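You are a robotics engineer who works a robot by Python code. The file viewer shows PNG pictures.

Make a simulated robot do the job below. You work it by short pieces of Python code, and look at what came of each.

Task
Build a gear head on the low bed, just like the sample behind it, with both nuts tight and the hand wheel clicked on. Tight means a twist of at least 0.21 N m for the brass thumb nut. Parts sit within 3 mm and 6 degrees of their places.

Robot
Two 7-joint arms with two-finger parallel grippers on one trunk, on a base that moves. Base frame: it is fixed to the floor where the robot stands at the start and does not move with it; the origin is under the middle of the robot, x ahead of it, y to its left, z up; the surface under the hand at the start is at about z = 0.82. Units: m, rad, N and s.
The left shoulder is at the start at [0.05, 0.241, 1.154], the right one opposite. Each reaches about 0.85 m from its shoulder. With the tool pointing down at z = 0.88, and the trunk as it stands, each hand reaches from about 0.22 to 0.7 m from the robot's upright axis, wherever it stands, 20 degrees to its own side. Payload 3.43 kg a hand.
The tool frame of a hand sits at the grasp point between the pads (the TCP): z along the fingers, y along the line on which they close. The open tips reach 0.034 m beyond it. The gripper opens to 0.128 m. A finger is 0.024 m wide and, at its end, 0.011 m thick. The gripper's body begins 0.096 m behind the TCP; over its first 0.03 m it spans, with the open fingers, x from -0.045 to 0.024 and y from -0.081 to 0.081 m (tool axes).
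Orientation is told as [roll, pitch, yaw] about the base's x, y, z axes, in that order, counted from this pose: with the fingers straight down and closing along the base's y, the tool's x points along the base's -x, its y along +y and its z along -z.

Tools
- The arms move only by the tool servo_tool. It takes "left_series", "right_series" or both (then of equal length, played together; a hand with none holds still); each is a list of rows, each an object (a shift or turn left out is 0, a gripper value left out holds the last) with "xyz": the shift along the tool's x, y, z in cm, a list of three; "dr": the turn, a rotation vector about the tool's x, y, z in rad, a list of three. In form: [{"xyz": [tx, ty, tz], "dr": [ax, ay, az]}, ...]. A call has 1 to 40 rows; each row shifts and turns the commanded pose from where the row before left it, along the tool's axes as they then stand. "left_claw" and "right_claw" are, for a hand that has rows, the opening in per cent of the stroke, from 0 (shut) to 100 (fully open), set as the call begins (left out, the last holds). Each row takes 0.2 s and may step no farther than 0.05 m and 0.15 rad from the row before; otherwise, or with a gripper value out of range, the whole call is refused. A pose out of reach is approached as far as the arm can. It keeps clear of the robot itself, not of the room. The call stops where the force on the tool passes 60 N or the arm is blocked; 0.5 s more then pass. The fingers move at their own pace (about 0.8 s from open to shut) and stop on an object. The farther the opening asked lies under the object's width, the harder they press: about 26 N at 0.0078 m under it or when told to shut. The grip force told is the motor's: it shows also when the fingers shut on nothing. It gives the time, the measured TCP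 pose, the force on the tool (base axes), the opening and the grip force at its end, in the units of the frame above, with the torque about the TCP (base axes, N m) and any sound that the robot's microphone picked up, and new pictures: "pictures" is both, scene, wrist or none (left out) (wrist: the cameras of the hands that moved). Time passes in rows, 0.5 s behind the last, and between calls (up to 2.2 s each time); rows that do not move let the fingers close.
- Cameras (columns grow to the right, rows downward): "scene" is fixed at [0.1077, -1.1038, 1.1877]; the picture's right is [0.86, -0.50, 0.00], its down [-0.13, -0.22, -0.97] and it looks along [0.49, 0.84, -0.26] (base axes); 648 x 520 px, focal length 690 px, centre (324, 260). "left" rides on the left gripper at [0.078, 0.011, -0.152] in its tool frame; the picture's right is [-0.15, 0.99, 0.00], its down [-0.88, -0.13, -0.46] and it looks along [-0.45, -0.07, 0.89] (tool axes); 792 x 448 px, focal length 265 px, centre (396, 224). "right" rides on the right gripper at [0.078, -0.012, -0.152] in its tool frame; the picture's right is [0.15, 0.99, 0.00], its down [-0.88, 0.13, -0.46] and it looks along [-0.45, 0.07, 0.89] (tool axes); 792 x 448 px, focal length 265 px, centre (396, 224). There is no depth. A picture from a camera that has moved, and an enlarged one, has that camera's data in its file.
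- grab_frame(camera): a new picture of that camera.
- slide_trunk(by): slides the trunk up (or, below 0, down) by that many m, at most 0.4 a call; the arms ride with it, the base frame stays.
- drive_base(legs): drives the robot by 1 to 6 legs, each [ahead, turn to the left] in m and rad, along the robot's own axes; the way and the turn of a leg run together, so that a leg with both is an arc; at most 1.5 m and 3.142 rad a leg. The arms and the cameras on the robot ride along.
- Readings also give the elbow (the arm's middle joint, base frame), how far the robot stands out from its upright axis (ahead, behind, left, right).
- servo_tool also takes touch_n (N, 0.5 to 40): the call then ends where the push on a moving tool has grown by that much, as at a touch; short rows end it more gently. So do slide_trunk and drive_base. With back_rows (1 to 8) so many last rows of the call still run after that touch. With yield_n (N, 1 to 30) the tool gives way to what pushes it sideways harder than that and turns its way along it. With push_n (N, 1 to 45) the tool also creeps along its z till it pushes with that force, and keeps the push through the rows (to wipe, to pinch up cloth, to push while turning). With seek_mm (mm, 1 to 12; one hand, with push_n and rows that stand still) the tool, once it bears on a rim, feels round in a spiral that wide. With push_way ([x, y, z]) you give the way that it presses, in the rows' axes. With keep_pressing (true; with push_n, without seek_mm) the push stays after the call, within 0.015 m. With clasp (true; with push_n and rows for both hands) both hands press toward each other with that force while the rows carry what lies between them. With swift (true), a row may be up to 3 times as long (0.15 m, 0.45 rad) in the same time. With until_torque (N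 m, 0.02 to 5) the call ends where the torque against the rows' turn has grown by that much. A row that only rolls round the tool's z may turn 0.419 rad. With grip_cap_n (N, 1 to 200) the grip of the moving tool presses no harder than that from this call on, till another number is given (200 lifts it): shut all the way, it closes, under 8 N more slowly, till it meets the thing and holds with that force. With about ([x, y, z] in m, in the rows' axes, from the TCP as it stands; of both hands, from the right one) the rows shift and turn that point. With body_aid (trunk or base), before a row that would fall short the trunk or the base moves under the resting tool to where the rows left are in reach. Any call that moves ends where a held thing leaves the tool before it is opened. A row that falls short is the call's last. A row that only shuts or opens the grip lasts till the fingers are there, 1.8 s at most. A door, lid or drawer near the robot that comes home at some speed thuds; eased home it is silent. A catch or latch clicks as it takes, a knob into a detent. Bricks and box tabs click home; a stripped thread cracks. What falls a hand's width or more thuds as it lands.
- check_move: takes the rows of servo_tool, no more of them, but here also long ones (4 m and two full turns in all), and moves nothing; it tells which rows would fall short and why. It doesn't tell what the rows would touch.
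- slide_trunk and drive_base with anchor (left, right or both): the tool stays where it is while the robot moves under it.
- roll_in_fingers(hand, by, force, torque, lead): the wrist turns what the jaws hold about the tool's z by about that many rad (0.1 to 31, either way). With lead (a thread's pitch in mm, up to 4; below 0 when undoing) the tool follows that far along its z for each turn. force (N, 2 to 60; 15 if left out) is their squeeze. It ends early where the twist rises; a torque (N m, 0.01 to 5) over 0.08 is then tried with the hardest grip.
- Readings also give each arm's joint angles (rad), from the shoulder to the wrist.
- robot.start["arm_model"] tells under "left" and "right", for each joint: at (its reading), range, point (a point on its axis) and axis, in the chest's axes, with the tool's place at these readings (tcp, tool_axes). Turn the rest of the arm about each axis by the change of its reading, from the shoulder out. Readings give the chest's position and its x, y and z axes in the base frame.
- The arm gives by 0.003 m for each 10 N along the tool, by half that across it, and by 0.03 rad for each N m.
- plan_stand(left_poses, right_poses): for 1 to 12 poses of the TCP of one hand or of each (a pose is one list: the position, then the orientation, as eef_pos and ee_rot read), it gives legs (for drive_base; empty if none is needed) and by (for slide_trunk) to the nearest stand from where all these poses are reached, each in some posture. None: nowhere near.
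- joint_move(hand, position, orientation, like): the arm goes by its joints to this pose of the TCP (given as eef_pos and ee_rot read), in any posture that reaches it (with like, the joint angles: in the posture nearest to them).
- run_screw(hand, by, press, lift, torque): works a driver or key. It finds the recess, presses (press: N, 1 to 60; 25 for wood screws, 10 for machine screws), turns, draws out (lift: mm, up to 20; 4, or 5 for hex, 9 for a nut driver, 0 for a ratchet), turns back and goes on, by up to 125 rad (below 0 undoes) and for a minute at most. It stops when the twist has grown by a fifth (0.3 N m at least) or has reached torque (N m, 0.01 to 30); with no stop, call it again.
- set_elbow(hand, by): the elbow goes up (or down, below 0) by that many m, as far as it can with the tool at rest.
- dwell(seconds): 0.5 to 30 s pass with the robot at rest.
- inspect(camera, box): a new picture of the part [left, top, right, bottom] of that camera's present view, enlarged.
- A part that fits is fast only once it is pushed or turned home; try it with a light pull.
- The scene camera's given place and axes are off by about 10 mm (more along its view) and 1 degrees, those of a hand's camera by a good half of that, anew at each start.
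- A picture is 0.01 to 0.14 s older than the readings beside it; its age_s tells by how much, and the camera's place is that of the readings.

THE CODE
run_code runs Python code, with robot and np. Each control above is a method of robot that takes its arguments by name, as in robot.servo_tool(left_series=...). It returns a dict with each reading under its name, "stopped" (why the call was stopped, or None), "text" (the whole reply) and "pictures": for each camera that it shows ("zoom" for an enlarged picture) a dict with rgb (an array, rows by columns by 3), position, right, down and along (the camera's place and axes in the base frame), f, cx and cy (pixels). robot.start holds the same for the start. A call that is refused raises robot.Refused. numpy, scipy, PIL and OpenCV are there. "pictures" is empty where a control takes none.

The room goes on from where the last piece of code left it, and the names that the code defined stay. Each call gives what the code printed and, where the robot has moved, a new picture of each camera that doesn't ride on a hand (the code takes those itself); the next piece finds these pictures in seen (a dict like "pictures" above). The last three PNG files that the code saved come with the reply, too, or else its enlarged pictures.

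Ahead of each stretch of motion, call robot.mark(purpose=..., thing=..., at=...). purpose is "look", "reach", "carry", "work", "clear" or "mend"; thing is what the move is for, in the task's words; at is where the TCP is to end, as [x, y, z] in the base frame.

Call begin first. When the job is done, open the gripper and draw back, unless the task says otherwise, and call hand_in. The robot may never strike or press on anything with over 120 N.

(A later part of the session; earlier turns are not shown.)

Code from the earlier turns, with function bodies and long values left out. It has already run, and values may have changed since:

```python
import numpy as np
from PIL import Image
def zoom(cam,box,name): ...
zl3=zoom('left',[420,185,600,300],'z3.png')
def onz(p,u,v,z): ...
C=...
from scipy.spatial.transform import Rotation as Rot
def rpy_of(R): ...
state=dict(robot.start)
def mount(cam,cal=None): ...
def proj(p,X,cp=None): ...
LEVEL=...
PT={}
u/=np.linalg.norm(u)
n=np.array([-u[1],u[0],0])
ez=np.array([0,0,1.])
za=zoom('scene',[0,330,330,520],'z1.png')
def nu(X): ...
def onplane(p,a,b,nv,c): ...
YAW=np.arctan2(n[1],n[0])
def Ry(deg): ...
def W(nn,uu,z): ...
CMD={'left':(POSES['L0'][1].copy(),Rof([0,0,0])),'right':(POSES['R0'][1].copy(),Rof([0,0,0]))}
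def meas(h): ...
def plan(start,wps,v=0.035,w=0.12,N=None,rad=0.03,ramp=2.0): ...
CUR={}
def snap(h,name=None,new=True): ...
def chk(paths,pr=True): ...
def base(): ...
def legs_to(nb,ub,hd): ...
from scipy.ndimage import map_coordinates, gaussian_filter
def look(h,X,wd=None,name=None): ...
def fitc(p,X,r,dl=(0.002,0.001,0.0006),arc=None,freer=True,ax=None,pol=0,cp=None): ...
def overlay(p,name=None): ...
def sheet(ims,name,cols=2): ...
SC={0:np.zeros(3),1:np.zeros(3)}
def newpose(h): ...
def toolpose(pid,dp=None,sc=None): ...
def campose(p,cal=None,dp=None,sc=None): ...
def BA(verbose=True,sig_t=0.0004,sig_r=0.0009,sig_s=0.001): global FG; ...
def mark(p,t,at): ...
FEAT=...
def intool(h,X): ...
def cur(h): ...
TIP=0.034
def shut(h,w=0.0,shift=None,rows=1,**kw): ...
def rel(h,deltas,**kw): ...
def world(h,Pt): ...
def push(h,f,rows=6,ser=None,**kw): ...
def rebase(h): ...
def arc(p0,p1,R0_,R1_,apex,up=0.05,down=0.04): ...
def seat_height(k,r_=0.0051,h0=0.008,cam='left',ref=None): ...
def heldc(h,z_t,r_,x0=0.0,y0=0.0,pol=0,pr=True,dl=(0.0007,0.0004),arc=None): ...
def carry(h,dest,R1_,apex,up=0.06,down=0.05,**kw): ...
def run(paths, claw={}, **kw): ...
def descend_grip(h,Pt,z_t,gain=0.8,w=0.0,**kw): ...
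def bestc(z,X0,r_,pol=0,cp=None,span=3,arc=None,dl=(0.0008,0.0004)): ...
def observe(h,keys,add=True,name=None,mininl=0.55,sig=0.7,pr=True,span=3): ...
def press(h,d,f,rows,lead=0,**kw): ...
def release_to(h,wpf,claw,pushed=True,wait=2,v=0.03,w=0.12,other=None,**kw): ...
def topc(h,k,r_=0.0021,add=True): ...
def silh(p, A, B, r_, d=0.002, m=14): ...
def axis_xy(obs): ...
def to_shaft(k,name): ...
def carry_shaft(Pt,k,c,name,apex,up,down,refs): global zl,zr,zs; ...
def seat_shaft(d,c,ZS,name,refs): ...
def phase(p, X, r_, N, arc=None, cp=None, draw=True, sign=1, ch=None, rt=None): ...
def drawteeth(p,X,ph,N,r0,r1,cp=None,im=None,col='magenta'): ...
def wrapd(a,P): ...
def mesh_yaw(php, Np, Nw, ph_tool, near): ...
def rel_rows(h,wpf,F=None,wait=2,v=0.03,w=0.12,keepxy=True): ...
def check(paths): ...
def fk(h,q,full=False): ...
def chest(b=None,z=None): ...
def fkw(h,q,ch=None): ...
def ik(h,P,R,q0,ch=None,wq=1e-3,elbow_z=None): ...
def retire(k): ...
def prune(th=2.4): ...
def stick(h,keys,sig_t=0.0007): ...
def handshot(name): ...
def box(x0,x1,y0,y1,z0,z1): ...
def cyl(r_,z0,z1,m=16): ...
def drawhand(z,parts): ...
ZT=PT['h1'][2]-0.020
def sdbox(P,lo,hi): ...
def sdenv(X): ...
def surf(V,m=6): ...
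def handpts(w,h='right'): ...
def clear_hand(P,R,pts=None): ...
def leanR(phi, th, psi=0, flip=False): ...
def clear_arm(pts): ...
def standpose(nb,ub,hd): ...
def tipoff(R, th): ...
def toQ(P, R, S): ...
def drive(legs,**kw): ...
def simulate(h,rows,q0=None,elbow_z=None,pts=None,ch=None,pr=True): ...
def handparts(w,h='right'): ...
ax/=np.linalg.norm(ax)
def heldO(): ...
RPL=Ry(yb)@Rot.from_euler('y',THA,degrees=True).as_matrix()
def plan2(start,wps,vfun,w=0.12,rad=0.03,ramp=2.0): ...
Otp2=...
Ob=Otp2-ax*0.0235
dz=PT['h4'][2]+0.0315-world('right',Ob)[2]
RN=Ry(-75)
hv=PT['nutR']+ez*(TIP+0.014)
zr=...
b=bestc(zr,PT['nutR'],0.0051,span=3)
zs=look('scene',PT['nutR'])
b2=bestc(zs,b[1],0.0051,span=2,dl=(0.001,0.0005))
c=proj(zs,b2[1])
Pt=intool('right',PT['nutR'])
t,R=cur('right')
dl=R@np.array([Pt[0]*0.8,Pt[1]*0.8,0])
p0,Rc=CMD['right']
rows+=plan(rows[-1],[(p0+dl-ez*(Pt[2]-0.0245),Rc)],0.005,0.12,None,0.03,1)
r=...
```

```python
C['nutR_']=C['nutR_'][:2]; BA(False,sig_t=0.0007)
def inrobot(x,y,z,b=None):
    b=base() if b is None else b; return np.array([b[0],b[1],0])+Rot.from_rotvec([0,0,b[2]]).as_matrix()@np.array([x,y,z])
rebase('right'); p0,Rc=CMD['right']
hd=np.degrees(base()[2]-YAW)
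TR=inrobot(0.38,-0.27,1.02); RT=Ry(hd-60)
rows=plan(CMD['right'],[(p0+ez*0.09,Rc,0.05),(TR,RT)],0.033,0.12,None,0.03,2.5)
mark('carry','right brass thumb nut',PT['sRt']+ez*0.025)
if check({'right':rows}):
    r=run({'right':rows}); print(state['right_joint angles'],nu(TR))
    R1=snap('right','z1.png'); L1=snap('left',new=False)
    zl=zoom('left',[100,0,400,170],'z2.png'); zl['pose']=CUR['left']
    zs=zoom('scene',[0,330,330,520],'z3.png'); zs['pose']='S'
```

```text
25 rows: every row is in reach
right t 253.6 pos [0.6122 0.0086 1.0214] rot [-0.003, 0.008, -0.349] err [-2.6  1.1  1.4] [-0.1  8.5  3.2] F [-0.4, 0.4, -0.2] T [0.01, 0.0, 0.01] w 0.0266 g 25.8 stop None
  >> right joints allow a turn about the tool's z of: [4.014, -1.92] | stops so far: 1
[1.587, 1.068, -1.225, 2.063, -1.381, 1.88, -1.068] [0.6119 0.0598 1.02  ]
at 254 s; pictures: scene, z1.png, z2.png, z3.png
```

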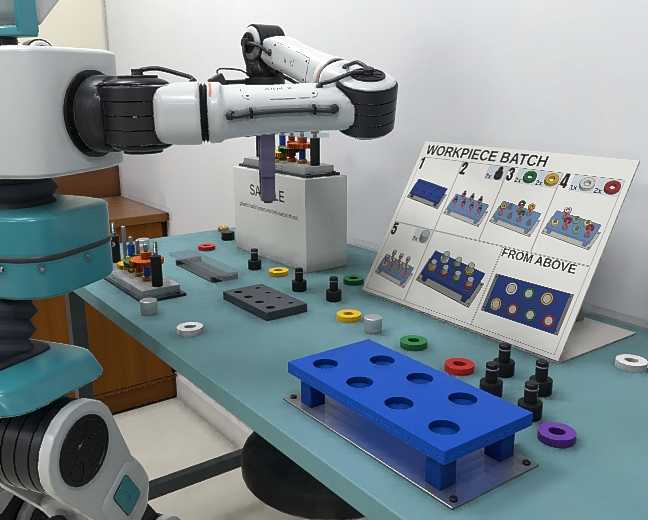

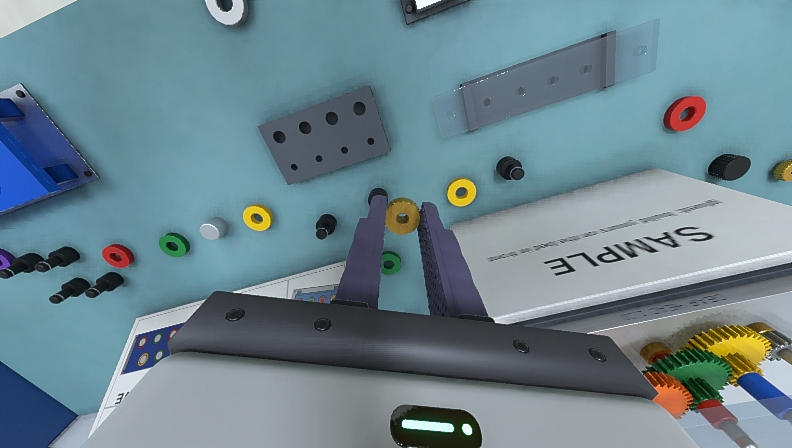

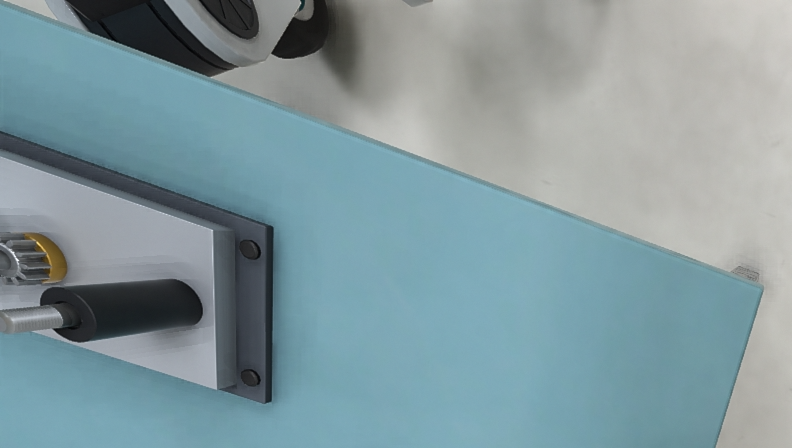

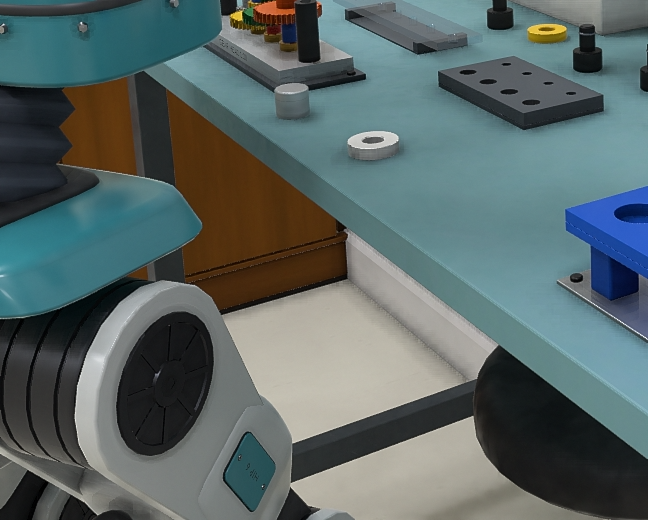

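```python
def torobot(X): b=base(); return (Rot.from_rotvec([0,0,-b[2]]).as_matrix()@(X-[b[0],b[1],0])).round(3)
print('leg foot',nu(onz(zl,745,272,0.0)),'wheel',torobot(onz(zl,305,40,0.05)),torobot(onz(zl,420,3,0.1)),'knee',torobot(onz(zl,225,70,0.46)))
print('leg scene',nu(onplane(za,135,100,u,-0.46)),nu(onplane(za,170,100,u,-0.46)))
for zz_ in (0.42,0.48,0.54): print('stool edge',zz_,nu(onz(zs,474,410,zz_)),nu(onz(zs,620,518,zz_)))
z=zoom('right',[632,310,792,448],'z1.png')
z=zoom('right',[660,120,792,200],'z2.png')
for k,pp in (('wheel',(737,163)),('nutL',(789,168))): print(k,nu(PT[k]),nu(onz(R1,*pp,PT[k][2])))
PT['redB']=onz(zl3,374,369,ZT+0.0115); print('redB',nu(PT['redB']))
def P6(P,R): return [float(x) for x in P]+[float(x) for x in rpy_of(R)]
lp=[P6(PT['nutL']+ez*0.025,Ry(0)),P6(PT['wheel']+ez*0.025,Ry(0)),P6(PT['sLt']+ez*0.03,Ry(0)),P6(PT['t1']+ez*0.04,Ry(0)),P6(PT['t3']+ez*0.02,Ry(45))]
rp=[P6(PT['sRt']+ez*0.03,Ry(-45))]
for L_,R_ in ((lp,rp),(lp,None),(lp+[P6(PT['redB']+ez*0.027,Ry(0))],None)):
    r=robot.plan_stand(left_poses=L_,**({'right_poses':R_} if R_ else {})); print(r['text'].replace('\n',' '))
    if r.get('legs'):
        b=base().copy()
        for a,t_ in r['legs']: b[0]+=a*np.cos(b[2]+t_/2); b[1]+=a*np.sin(b[2]+t_/2); b[2]+=t_
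        print('  ->',nu(np.r_[b[:2],0]),np.degrees(b[2]-YAW))
```

```text
leg foot [ 0.3744 -0.4384  0.    ] wheel [ 0.05 -0.2   0.05] [ 0.069 -0.02   0.1  ] knee [ 0.187 -0.075  0.46 ]
leg scene [ 0.3761 -0.46    0.6935] [ 0.4165 -0.46    0.6854]
stool edge 0.42 [ 0.5776 -0.0277  0.42  ] [0.5947 0.2178 0.42  ]
stool edge 0.48 [0.5304 0.0614 0.48  ] [0.5462 0.288  0.48  ]
stool edge 0.54 [0.4832 0.1506 0.54  ] [0.4976 0.3581 0.54  ]
wheel [ 0.7416 -0.3549  0.8378] [ 0.7349 -0.3563  0.8378]
nutL [ 0.7709 -0.4353  0.8336] [ 0.7653 -0.4273  0.8336]
redB [ 0.8492 -0.3779  0.8303]
legs: [[0.0, 1.107], [0.1677, 0.0], [0.0, -2.154]] by: -0.2
  -> [ 0.1257 -0.1217  0.    ] -26.442438781186993
legs: [[0.0, 1.107], [0.1677, 0.0], [0.0, -2.154]] by: -0.2
  -> [ 0.1257 -0.1217  0.    ] -26.442438781186993
legs: [[0.0, 1.107], [0.3354, 0.0], [0.0, -2.677]] by: -0.2
  -> [ 0.1054 -0.2882  0.    ] -56.408131466529056
at 254 s; pictures: scene, z1.png, z2.png
```

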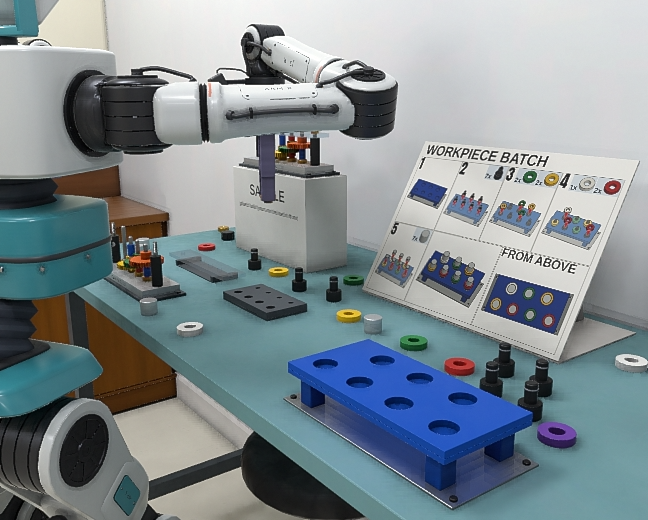

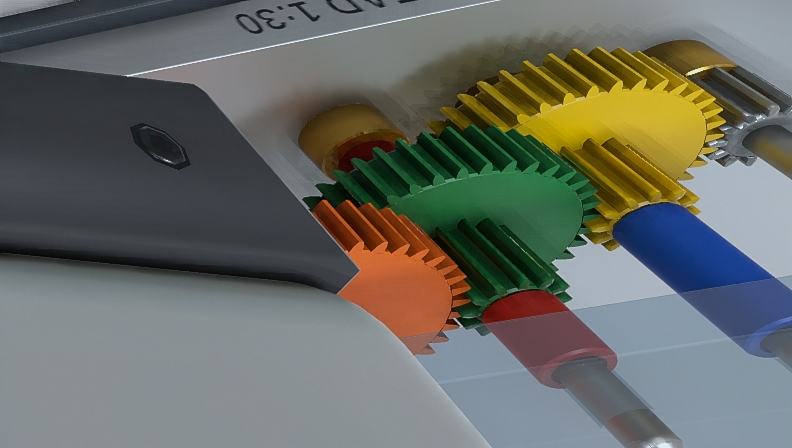

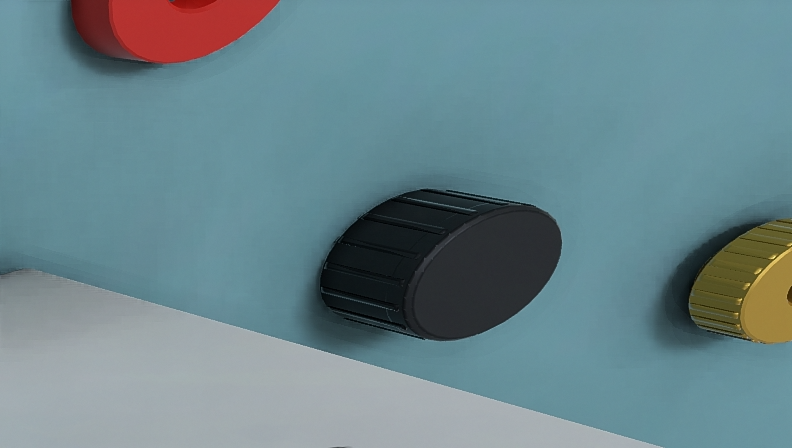

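```python
PS=standpose(0.10,-0.175,-12)
print(torobot(np.array(state['right_elbow'])),torobot(np.array(state['left_elbow'])),torobot(meas('left')[0]),state['stands out'])
RB=lambda yaw,th: Ry(yaw)@Rot.from_euler('y',-th,degrees=True).as_matrix()
def chkS(h,way,S): return chk({h:[toQ(*w_,S) for w_ in way]})
for th in (12,18):
    R_=RB(0,th); pr=PT['redB']-R_[:,2]*0.027
    chkS('left',[(pr+ez*0.1,R_),(pr,R_),(pr+ez*0.1,R_),(W(0.6,-0.36,0.98),R_)]+[(PT['t3']+ez*0.05,RB(yy,th)) for yy in (0,45)]+[(PT['t3']+ez*0.01,RB(45,th))],PS)
    print(clear_hand(pr,R_))
chkS('left',[(PT['nutL']+ez*0.1,Ry(0)),(PT['nutL']+ez*0.025,Ry(0)),(PT['wheel']+ez*0.1,Ry(30)),(PT['wheel']+ez*0.025,Ry(30)),(PT['sLt']+ez*0.06,Ry(0)),(PT['sLt']+ez*0.02,Ry(90)),(PT['sLt']+ez*0.02,Ry(0)),(PT['sLt']+ez*0.02,Ry(-90)),(PT['sLt']+ez*0.02,Ry(-170))],PS)
chkS('left',[(W(0.566,-0.127,0.95),Ry(-85)),(W(0.566,-0.127,0.86),Ry(-85)),(W(0.4215,-0.127,0.97),Ry(-85)),(W(0.4215,-0.127,0.92),Ry(-85))],PS)
chkS('left',[(W(0.566,-0.127,0.95),Ry(85)),(W(0.566,-0.127,0.86),Ry(85)),(W(0.4215,-0.127,0.97),Ry(85)),(W(0.4215,-0.127,0.92),Ry(85))],PS)
chkS('right',[(PT['sRt']+ez*0.06,Ry(-45)),(PT['sRt']+ez*0.02,Ry(30)),(PT['sRt']+ez*0.02,Ry(-60)),(PT['sRt']+ez*0.02,Ry(-150)),(PT['sRt']+ez*0.02,Ry(-230))],PS)
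```

```text
[ 0.216 -0.503  1.162] [0.238 0.478 1.236] [0.505 0.337 1.02 ] [0.554, 0.28, 0.54, 0.571]
every row is in reach
{'box': np.float64(0.04385033475633748), 'sbed': np.float64(0.054892807599599726), 'sample': np.float64(0.0629675544122161), 'wall': np.float64(0.09859939331387912), 'sheet': np.float64(0.49285033475633755)}
every row is in reach
{'box': np.float64(0.04385033475633748), 'sbed': np.float64(0.05490689672530457), 'sample': np.float64(0.06303520662501318), 'wall': np.float64(0.10191061308086813), 'sheet': np.float64(0.49285033475633755)}
every row is in reach
every row is in reach
every row is in reach
every row is in reach
at 254 s; pictures: scene
```

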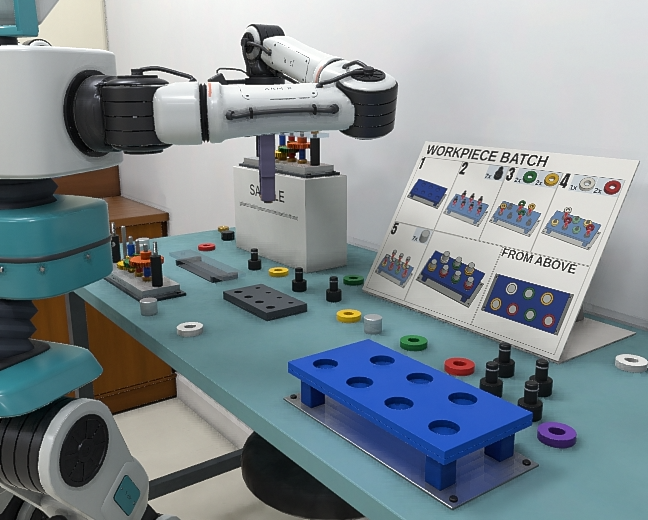

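```python
b=base().copy(); b1=b.copy(); b1[:2]-=0.05*np.array([np.cos(b[2]),np.sin(b[2])])
d=PS[:2]-b1[:2]; a=np.arctan2(d[1],d[0])
lg=[[-0.05,0.0],[0.0,float(a-b[2])],[float(np.linalg.norm(d)),0.0],[0.0,float(PS[2]-a)]]; print(lg)
mark('reach','red spacer over the green gear',PT['redB']+ez*0.027)
r=drive(lg)
L1=snap('left','z1.png'); R1=snap('right','z2.png')
```

```text
[[-0.05, 0.0], [0.0, 1.0031468761737368], [0.24740341997339016, 0.0], [0.0, -1.7980787674243068]]
  >> stops so far: 1
left t 262.9 pos [0.6151 0.4707 1.02  ] rot [-0.001, 0.002, -0.202] err [0. 0. 0.] [-0.6  2.2 -0.3] F [-0.6, -0.2, 1.0] T [-0.01, 0.01, -0.03] w 0.024 g 0.1 stop None
right t 262.9 pos [ 0.4255 -0.1188  1.0226] rot [-0.003, 0.001, -1.148] err [0. 0. 0.] [-0.3  3.1  3.5] F [0.5, 0.0, 0.1] T [0.01, 0.0, 0.03] w 0.0266 g 26.0 stop None
stand [ 0.097  -0.1766  0.    ] -12.462268579994914 [0.076, 0.1876, 1.1527]
at 263 s; pictures: scene, z1.png, z2.png
```

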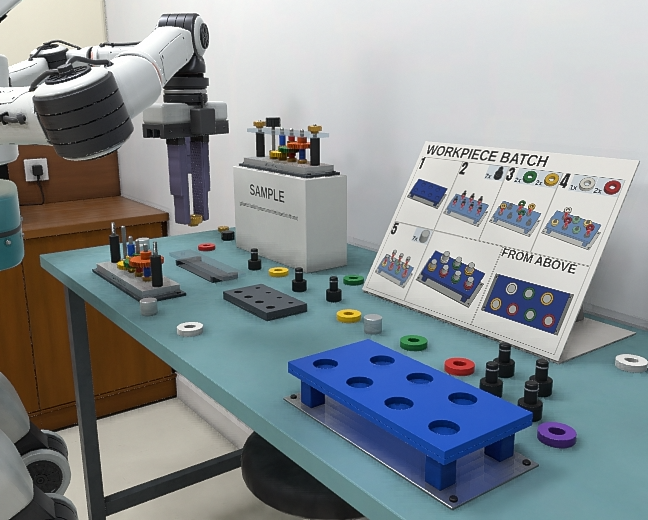

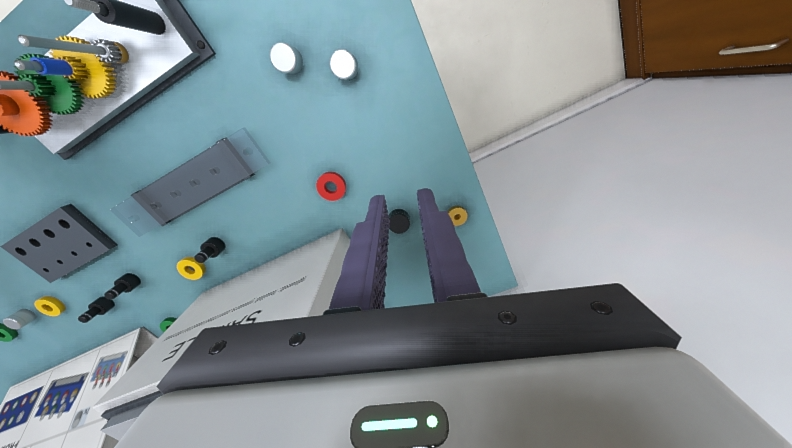

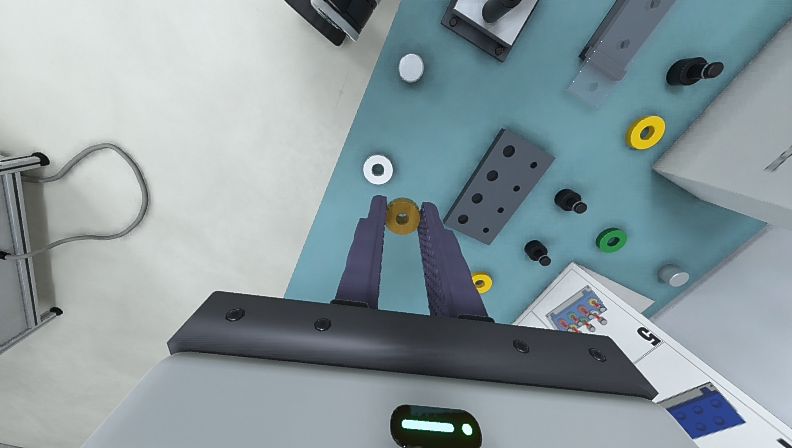

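```python
FEAT['nutL']=(0.0051,0); FEAT['redB']=(0.00427,0,0.0008); C['redB']=[(zl3,374,369)]
observe('left',['redring','sLt'],span=4); observe('right',['yelring'],span=4); BA(False,sig_t=0.0007)
zz=look('left',PT['wheel']); b=bestc(zz,PT['wheel'],0.0148,span=3,arc=[(100,260)]); print('wheel',b[1]-PT['wheel'],b[2],b[3]); overlay(zz,'z2.png')
RBr=RB(0,15)
def tipoff2(R,lowh):  # TCP from the part's top centre; the pad's low corner is lowh under that top
    low=R@np.array([0.012,0,0.035]); hd=-R[:,2].copy(); hd[2]=0; hd/=np.linalg.norm(hd)
    return hd*0.008-ez*lowh-low
PR=PT['redB']+tipoff2(RBr,0.009); hv=PR+ez*0.024
rebase('left')
rows=plan(CMD['left'],[(hv+ez*0.07-n*0.01,RBr,0.06),(hv,RBr)],0.028,0.12,None,0.03,2.5)
simulate('left',rows,elbow_z=1.17,pts=handpts(0.026,'left'))
if check({'left':rows}):
    r=run({'left':rows},{'left':0.026}); print(state['left_joint angles'])
    L1=snap('left','z1.png'); o=observe('left',['redB'],span=5,name='z3.png'); BA(False,sig_t=0.0007); print(nu(PT['redB']),(PT['redB']+tipoff2(RBr,0.009)-cur('left')[0])*1000)
```

```text
left redring [-0.12  1.46  0.  ] r 8.51 inl 0.99 
left sLt [3.83 0.05 0.  ] r 2.93 inl 0.67 
right yelring [-0.37  0.09  0.  ] r 8.53 inl 1.0 
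wheel [-0.0015  0.0001  0.    ] 0.014818166315496392 0.6111111111111112
{'box': (44, 10), 'sbed': (55, 10)} ik 0.0 [ 1.67  0.48 -2.08  0.7   1.89 -1.1   0.4 ]
12 rows: every row is in reach
left t 265.6 pos [0.7977 0.4654 0.879 ] rot [-0.002, -0.258, 0.107] err [ 0.3 -2.4 -3.2] [-2.3  3.6 -3. ] F [0.3, -0.8, -0.2] T [-0.01, 0.01, -0.03] w 0.0261 g 0.0 stop None
  >> left joints allow a turn about the tool's z of: [3.316, -2.618] | stops so far: 1
[1.576, 0.478, -1.833, 0.661, 1.679, -1.176, 0.405]
left redB [0.54 0.99 0.  ] r 4.26 inl 0.92 
[ 0.8518 -0.3787  0.8275] [  2.1805   3.512  -23.5909]
at 266 s; pictures: scene, z2.png, z1.png, z3.png
```

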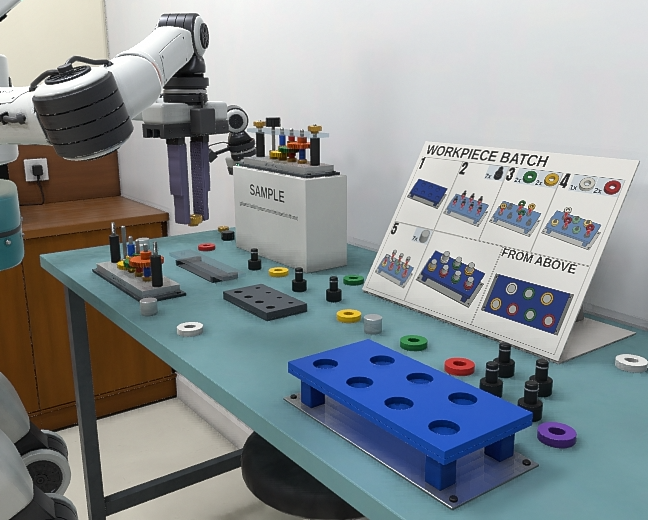

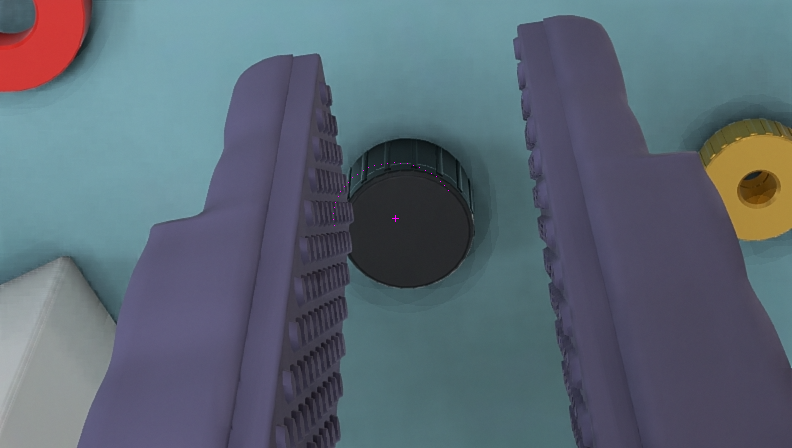

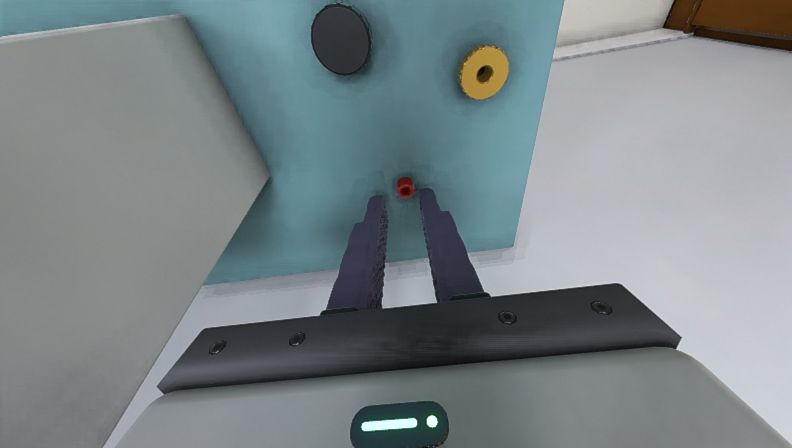

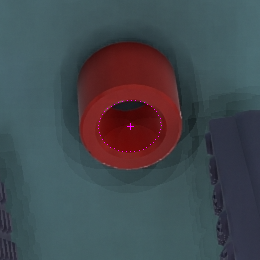

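```python
C['sLt']=C['sLt'][:-1]; LEVEL.append(['redA_','redB'])
zn=look('left',onz(L1,484,73,0.8335)); bn=bestc(zn,onz(L1,484,73,0.8335),0.0139,span=2); print('nut',nu(bn[1]),bn[2],bn[3])
bn2=bestc(dict(zn),bn[1],0.0051,span=1); print(nu(bn2[1]),bn2[2],bn2[3])
zw_=look('left',onz(L1,340,39,0.8378)); bw=bestc(zw_,onz(L1,340,39,0.8378),0.0157,span=2); print('wheel',nu(bw[1]),bw[2],bw[3])
C['nutL'].append((zn,*proj(zn,bn[1]),1.0)); C['wheel'].append((zw_,*proj(zw_,bw[1]),1.0)); C['wheel'].append((zz,409,229,1.5)); C['nutL'].append((zz,759,187,1.5))
BA(False,sig_t=0.0007); print(nu(PT['redB']),nu(PT['nutL']),nu(PT['wheel']),PT['redA_'][2],SC)
sheet([overlay(zn),overlay(zw_)],'z1.png')
PR=PT['redB']+tipoff2(RBr,0.0085); d=PR-cur('left')[0]; print(d*1000); dl=d*[0.85,0.85,0]
r=rel('left',[dl+ez*d[2]*0.3,dl+ez*d[2]],v=0.005,ramp=1,rad=0.002,touch_n=5)
snap('left'); o=observe('left',['redB'],add=False); St=intool('left',o['redB']); print(St*1000); zl=look('left',PT['redB'],name='z2.png')
```

```text
nut [ 0.7719 -0.4366  0.8335] 0.013879566565270878 0.8333333333333334
[ 0.7722 -0.4365  0.8335] 0.005190699754331493 0.8888888888888888
wheel [ 0.7428 -0.3573  0.8378] 0.015961285126834462 0.8888888888888888
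[ 0.8495 -0.3786  0.8306] [ 0.7718 -0.4363  0.8334] [ 0.7428 -0.357   0.837 ] 0.8305896967196498 {0: array([0.0001, 0.0004, 0.0002]), 1: array([-0.0003,  0.0005,  0.0003]), 2: array([ 0.    ,  0.0005, -0.0003]), 3: array([0., 0., 0.])}
[ -0.0716   3.3475 -19.8423]
left t 267.1 pos [0.7966 0.4695 0.8593] rot [-0.002, -0.258, 0.107] err [-1.   1.4  0.3] [-2.3  3.6 -3. ] F [-0.4, -0.1, 0.2] T [0.01, 0.01, -0.02] w 0.0261 g 0.1 stop None
  >> left joints allow a turn about the tool's z of: [3.316, -2.618] | stops so far: 1
left redB [0.08 0.06 0.  ] r 4.25 inl 0.93 
[ 1.1132 -0.8571 29.4064]
at 267 s; pictures: scene, z1.png, z2.png
```

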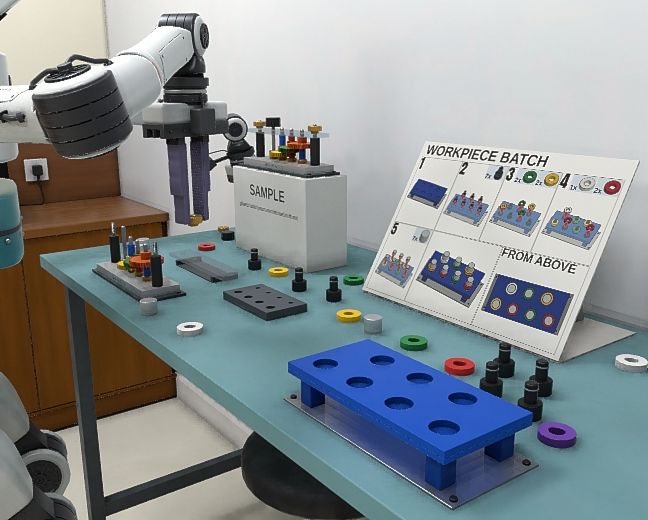

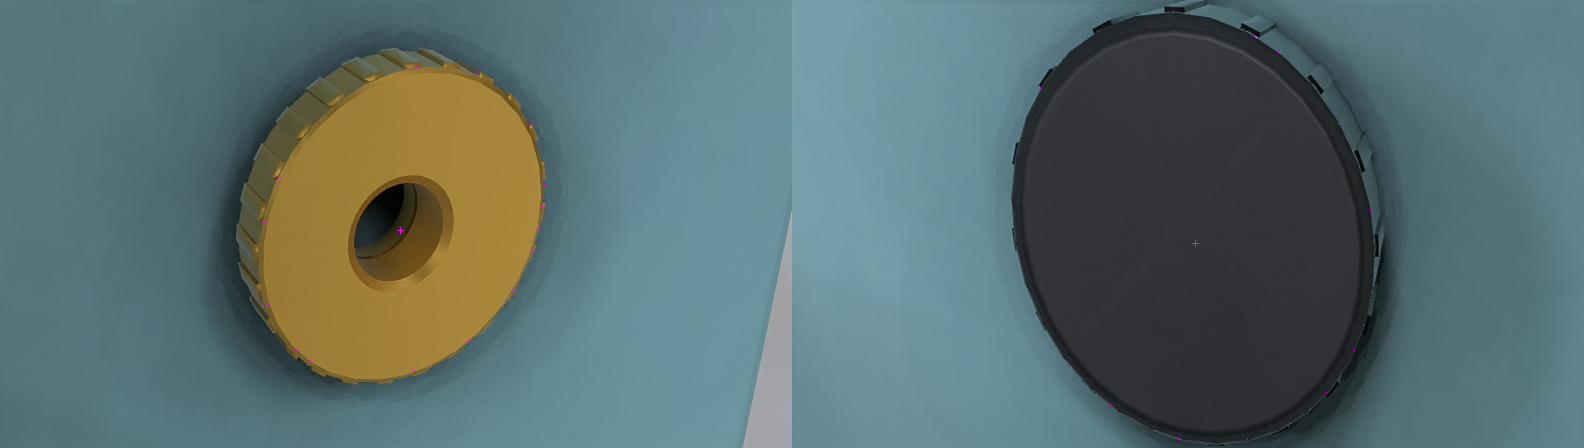

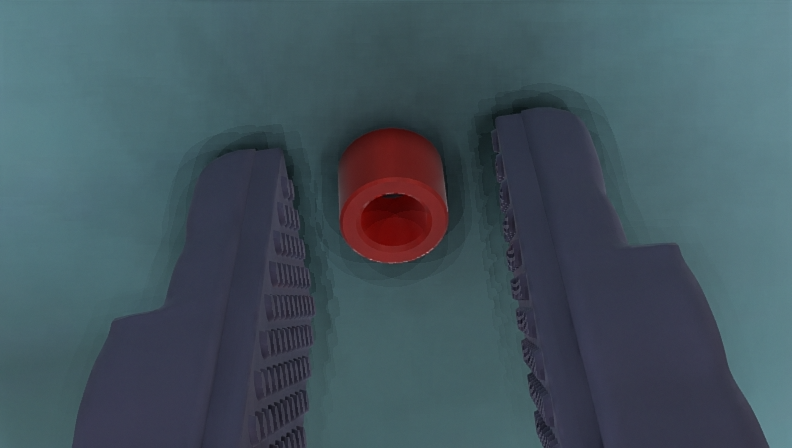

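```python
retire('redB'); LEVEL.append(['redA_','redB_'])
rebase('left'); r=shut('left',0.0,shift=CMD['left'][1].T@(-ez*0.0007)+[0,-0.0005,0],rows=2)
snap('left'); t,R=cur('left'); ax=R.T@ez; ax[1]=0; ax/=np.linalg.norm(ax); THB=np.degrees(np.arctan2(-ax[0],-ax[2])); e1=np.array([-ax[2],0,ax[0]]); e2=np.cross(ax,e1)
def heldL(h,X0,r_,ax,span=2,arc=None):
    e1=np.array([-ax[2],0,ax[0]]); e2=np.cross(ax,e1); z=look(h,world(h,X0)); best=None
    for dx in sorted(np.arange(-span,span+0.1,0.7),key=abs):
        z['ov']=[]
        try: X,rr,inl=fitc(z,np.array(X0)+e1*dx/1000,r_,dl=(0.0007,0.0004),ax=(e1,e2),cp=mount(h),arc=arc)
        except Exception: continue
        sc=inl-abs(rr-r_)*1000
        if best is None or sc>best[0]: best=(sc,X,rr,inl,z['ov'])
    z['ov']=best[4]; print('held',(best[1]*1000).round(2),round(best[2]*1000,2),round(best[3],2)); return best[1],z
X0=intool('left',PT['redB']-ez*0.0008); X0[1]=-0.0002
Xh,zz=heldL('left',X0,0.00427,ax); print(THB)
if 0.011<state['left_gripper_width']<0.015:
    Ps=Xh-ax*0.0112; RBp=RB(0,THB)
    rebase('left'); p0,Rc=CMD['left']; dest=PT['t3']+ez*0.008-RBp@Ps
    rows=plan(CMD['left'],[(p0+ez*0.09-n*0.01,Rc,0.05),(W(0.60,-0.34,0.99),RBp,0.1),(dest+ez*0.04,RBp,0.03),(dest,RBp)],0.032,0.12,None,0.03,2.5)
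    simulate('left',rows,elbow_z=1.17,pts=handpts(0.014,'left'))
    if check({'left':rows}):
        mark('carry','red spacer over the green gear',PT['h3']+ez*0.0435-RBp@Ps)
        r=run({'left':rows}); print(stick('left',['sLt','sRt']))
        Xh,zz=heldL('left',Xh,0.00427,ax); Ps=Xh-ax*0.0112; Xw=world('left',Ps); print('delta',(PT['t3']-Xw)*1000)
        zs=look('scene',PT['t3']); o1=silh(zs,Xw+ez*0.0005,Xw+ez*0.003,0.007); o2=silh(zs,PT['t3']-ez*0.012,PT['t3']-ez*0.004,0.004); o3=silh(zz,PT['t3']-ez*0.02,PT['t3']-ez*0.005,0.004)
        print('scene spacer',o1[2]*1000,'shaft',o2[2]*1000,o2[0],'left shaft',o3[2]*1000,o3[0])
        overlay(zz,'z1.png'); overlay(zs,'z2.png')
```

```text
left t 268.1 pos [0.7986 0.4671 0.8589] rot [0.0, -0.258, 0.107] err [ 1.9 -1.9  0.3] [-0.4  3.8 -2.5] F [1.5, -0.8, 0.2] T [-0.04, -0.03, 0.0] w 0.0129 g 25.8 stop None
  >> left joints allow a turn about the tool's z of: [3.316, -2.618] | stops so far: 1
held [ 0.54 -0.13 29.97] 4.3 0.97
14.782311114375243
{'box': (43, 2), 'sbed': (53, 3), 'sample': (47, 6)} ik 0.0 [ 1.61  0.16 -1.51  2.11  1.42 -1.75  2.14]
23 rows: every row is in reach
left t 273.2 pos [0.3999 0.1504 0.9563] rot [-0.001, -0.255, 0.109] err [-0.8  0.6  1. ] [-1.3  2.9 -0.8] F [0.4, 0.2, -0.5] T [0.01, -0.02, 0.02] w 0.0129 g 26.3 stop None
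  >> left joints allow a turn about the tool's z of: [5.061, -0.873] | stops so far: 1
(['sLt', 'sRt'], array([-0.3,  0.5,  0. , -0.4, -0. ,  0.7]))
held [ 0.56 -0.14 29.96] 4.29 0.94
delta [ 1.3206 -0.954  -9.0309]
scene spacer 0.7500000000000002 shaft 1.3250000000000002 [-0.9702  0.2424  0.    ] left shaft 0.7500000000000002 [-0.0319  0.9995  0.    ]
at 273 s; pictures: scene, z1.png, z2.png
```

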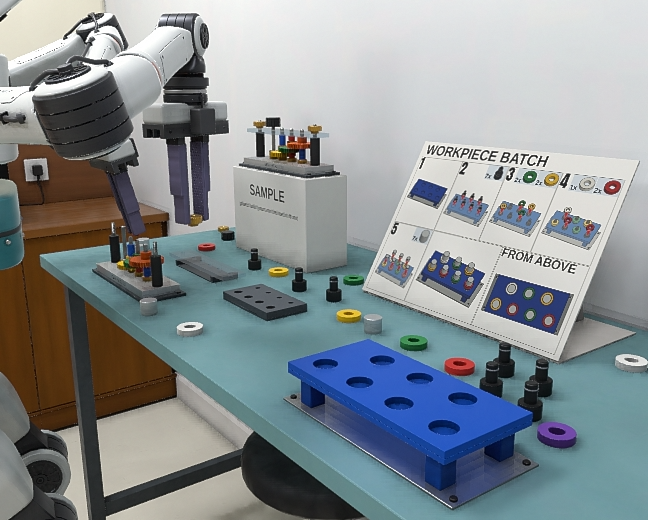

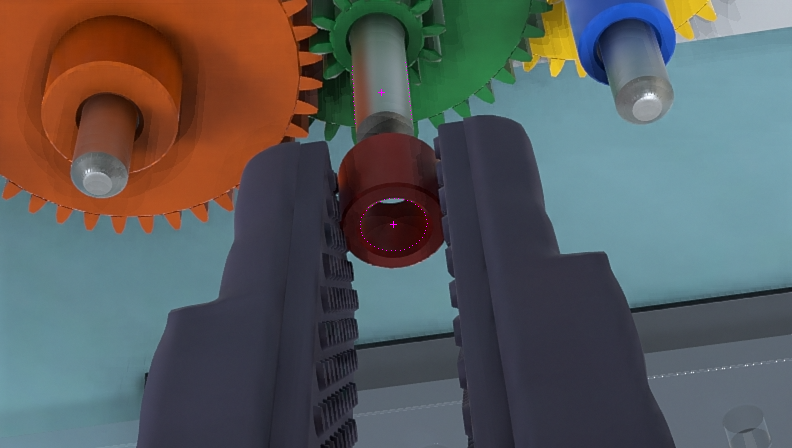

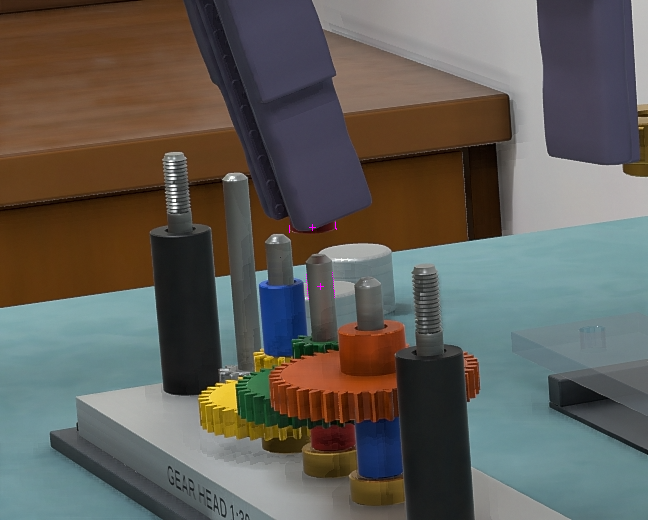

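```python
mark('work','red spacer over the green gear',PT['h3']+ez*0.0435-RBp@Ps)
dz=PT['h3'][2]+0.0435-world('left',Ps)[2]; print(dz)
r=rel('left',[[0.0007,-0.0002,-0.004],[0.0007,-0.0002,dz-0.0005]],v=0.005,ramp=1,rad=0.001,touch_n=5)
snap('left'); togo=(PT['h3'][2]+0.0435-world('left',Ps)[2])*1000; print('to go',togo)
look('scene',PT['c3']+ez*0.04,name='z2.png')
if abs(togo)<3:
    if state['stopped']: CMD['left']=(np.r_[CMD['left'][0][:2],cur('left')[0][2]],CMD['left'][1])
    PC=W(0.5664,-0.1215,0.8375); RPl=Ry(-90); hv=PC+ez*(TIP+0.02)
    st,rows=rel_rows('left',lambda p,R:[(p+ez*0.065,R,0.02),(hv+ez*0.075,Ry(-70),0.05),(hv,RPl)],v=0.03,w=0.135)
    if check({'left':rows}):
        mark('reach','clear plate',PC+ez*0.022)
        r=run({'left':rows[:7]},{'left':0.021})
        r=run({'left':rows[7:]},{'left':0.070})
        print(stick('left',['sLt','redring','yelring'])); L1=snap('left','z1.png',new=False); zs=look('scene',PT['c3']+ez*0.04,name='z3.png')
```

```text
-0.0333495593331401
left t 275.1 pos [0.4006 0.151  0.9235] rot [-0.001, -0.255, 0.109] err [0.3 0.3 1. ] [-1.3  2.9 -0.8] F [0.0, -0.2, 0.2] T [-0.02, -0.01, -0.01] w 0.0129 g 26.2 stop None
  >> left joints allow a turn about the tool's z of: [5.061, -0.698] | stops so far: 1
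to go -0.501741268718825
20 rows: every row is in reach
left t 277.0 pos [0.4116 0.1538 0.9846] rot [0.004, -0.241, 0.032] err [-0.3  0.6 -1.2] [-5.4  2.5 -1.1] F [-0.7, 0.4, -0.1] T [0.01, 0.03, -0.03] w 0.0206 g 0.0 stop None
  >> left joints allow a turn about the tool's z of: [4.887, -1.047] | stops so far: 1
left t 279.9 pos [0.5508 0.1827 0.8907] rot [-0.003, 0.0, -1.464] err [ 1.1  0.  -0.8] [-0.3  3.  -2.7] F [0.6, 0.4, 0.2] T [0.01, -0.03, -0.01] w 0.0697 g 0.0 stop None
  >> left joints allow a turn about the tool's z of: [2.793, -3.142] | stops so far: 1
(['sLt'], array([ 0.4,  0.5, -0.5, -0.1, -0.1, -0.2]))
at 280 s; pictures: scene, z2.png, z1.png, z3.png
```

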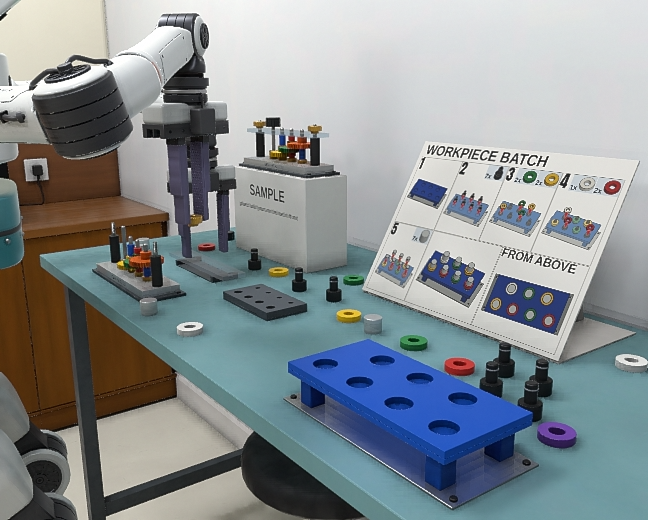

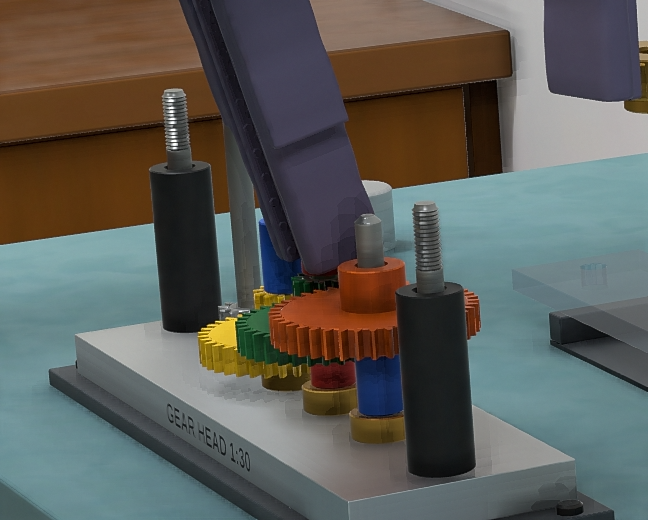

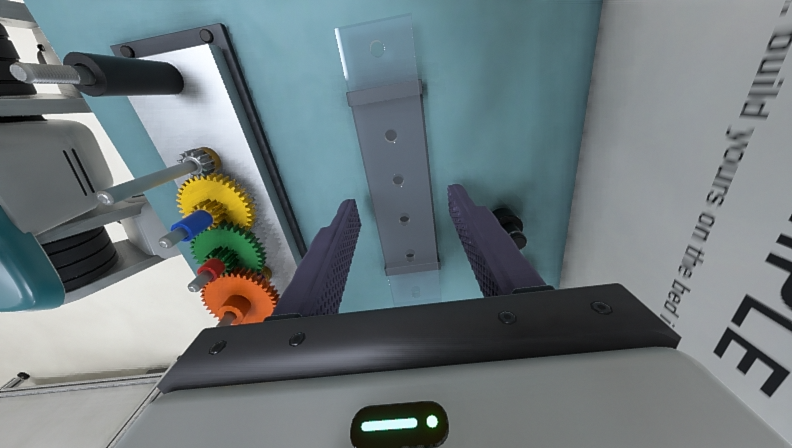

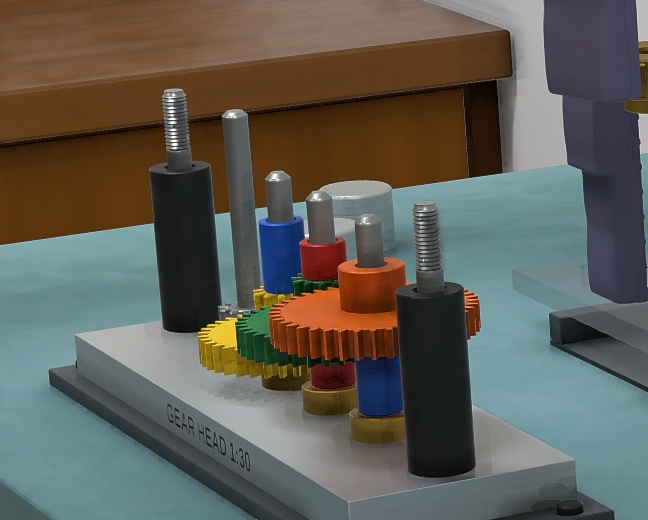

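```python
HU=np.array([-0.1065,-0.0497,-0.0139,0.0221,0.0611,0.1065])
def platepts(x):  # x: n,u,z of the top face centre, yaw, pitch
    c=W(x[0],x[1],x[2]); Q=Rot.from_rotvec(ez*x[3]+n*x[4]).as_matrix(); return c,Q
def gradimg(z):
    g=gaussian_filter(z['rgb'].astype(float),(0.9,0.9,0)); m=np.sqrt((np.gradient(g,axis=0)**2+np.gradient(g,axis=1)**2).sum(2)); return np.minimum(m,np.percentile(m,97))
def fitplate(h,x0,idx,r_=0.0045,free=(0,1,2,3)):
    c,Q=platepts(x0); zs_=[look(h,c+Q@(u*HU[i]-ez*0.004)) for i in idx]; G=[gradimg(z) for z in zs_]; cps=[campose(z) for z in zs_]
    th=np.linspace(0,2*np.pi,60,endpoint=False); ring=np.c_[np.cos(th),np.sin(th),0*th]*r_
    def circ(x,i):
        c,Q=platepts(x); return np.concatenate([c+(u*HU[i]+ring-ez*d)@Q.T for d in (0.0005,0.0075)])
    def score(x,GG):
        s=0
        for z,g,cp,i in zip(zs_,GG,cps,idx):
            uv=proj(z,circ(x,i),cp); s+=map_coordinates(g,[uv[:,1]-0.5,uv[:,0]-0.5],order=1).mean()/g.mean()
        return s
    from scipy.optimize import minimize
    sc=np.array([0.001,0.001,0.001,0.01,0.01]); x=np.array(x0,float); free=list(free)
    best=max(((score(x+[a/1000,b/1000,0,0,0],G),a,b) for a in np.arange(-3,3.1,0.3) for b in np.arange(-4,4.1,0.3))); x[:2]+=np.array(best[1:])/1000
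    for sg in (2.5,0):
        GG=[gaussian_filter(g,sg) for g in G] if sg else G
        def f(y): xx=x.copy(); xx[free]+=y*sc[free]; return -score(xx,GG)
        s=minimize(f,np.zeros(len(free)),method='Nelder-Mead',options={'initial_simplex':np.r_[np.zeros((1,len(free))),np.eye(len(free))*0.3],'xatol':0.005,'fatol':1e-4}); x[free]+=s.x*sc[free]
    ims=[]
    for z,cp,i in zip(zs_,cps,idx):
        uv=proj(z,circ(x,i),cp); z['ov']=[(uv,uv.mean(0))]; c=uv.mean(0); ims.append(overlay(z).crop((int(c[0])-100,int(c[1])-100,int(c[0])+100,int(c[1])+100)).resize((400,400),Image.LANCZOS))
    sheet(ims,'z1.png',3); print('plate',x.round(4),round(-s.fun/len(idx),2)); return x
XP=fitplate('left',[0.5664,-0.1215,0.8375,0,0],[0,1,2,3,4])
for pp in [(335,28),(412,15)]: print(nu(onz(L1,*pp,XP[2])))
```

```text
plate [ 0.5663 -0.1227  0.8395  0.0018  0.    ] 4.64
[ 0.5419 -0.2439  0.8395]
[ 0.5914 -0.2428  0.8395]
at 280 s; pictures: z1.png
```

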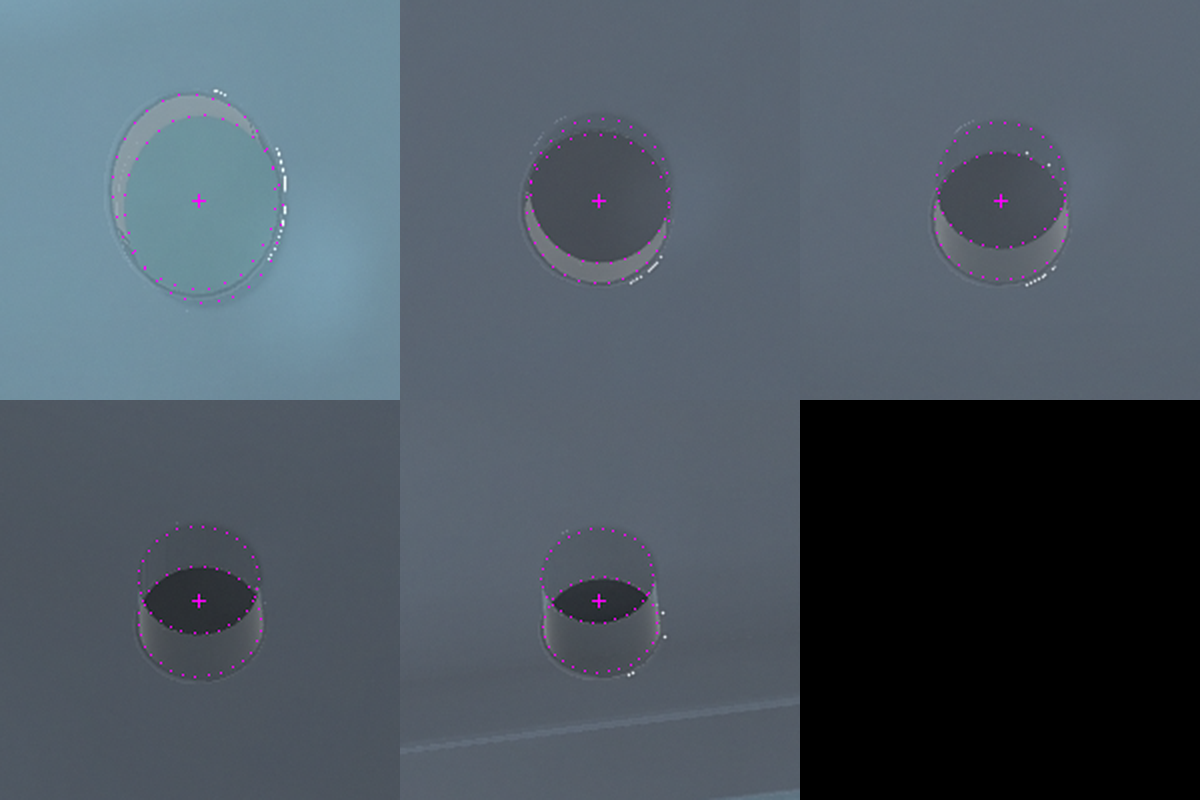

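```python
g=W(XP[0],XP[1],XP[2]+0.0225); d=g-cur('left')[0]; print(d*1000); dl=d*[0.8,0.8,0]
r=rel('left',[dl+ez*d[2]*0.3,dl+ez*d[2]],v=0.007,ramp=1,rad=0.003,touch_n=5)
if not state['stopped']:
    r=shut('left',0.0); print(stick('left',['sLt']))
    XP=fitplate('left',XP,[0,1,2,3,4])
    t,R=cur('left'); c,Q=platepts(XP); PlT=(R.T@(c-t),R.T@Q); print(PlT[0]*1000,PlT[1]@u)
```

```text
[ -1.7002   0.6422 -28.187 ]
left t 281.7 pos [0.5492 0.1846 0.8617] rot [-0.002, -0.001, -1.462] err [-0.7  0.9 -0.3] [-1.2  1.9 -0.7] F [0.3, -0.1, 1.1] T [-0.06, 0.01, 0.05] w 0.0697 g 0.1 stop None
  >> left joints allow a turn about the tool's z of: [2.793, -3.142] | stops so far: 1
left t 282.8 pos [0.5486 0.1836 0.8618] rot [0.0, -0.001, -1.462] err [-1.3 -0.1 -0.2] [-1.  -0.1 -0.7] F [0.2, 0.2, 0.9] T [0.06, -0.02, 0.02] w 0.0496 g 26.1 stop None
  >> left joints allow a turn about the tool's z of: [2.793, -3.142] | stops so far: 1
([], array([0., 0., 0., 0., 0., 0.]))
plate [ 0.5653 -0.1226  0.8398  0.0021  0.    ] 4.46
[ 0.0651 -0.0505 21.9892] [-1.      0.0028  0.001 ]
at 283 s; pictures: scene, z1.png
```

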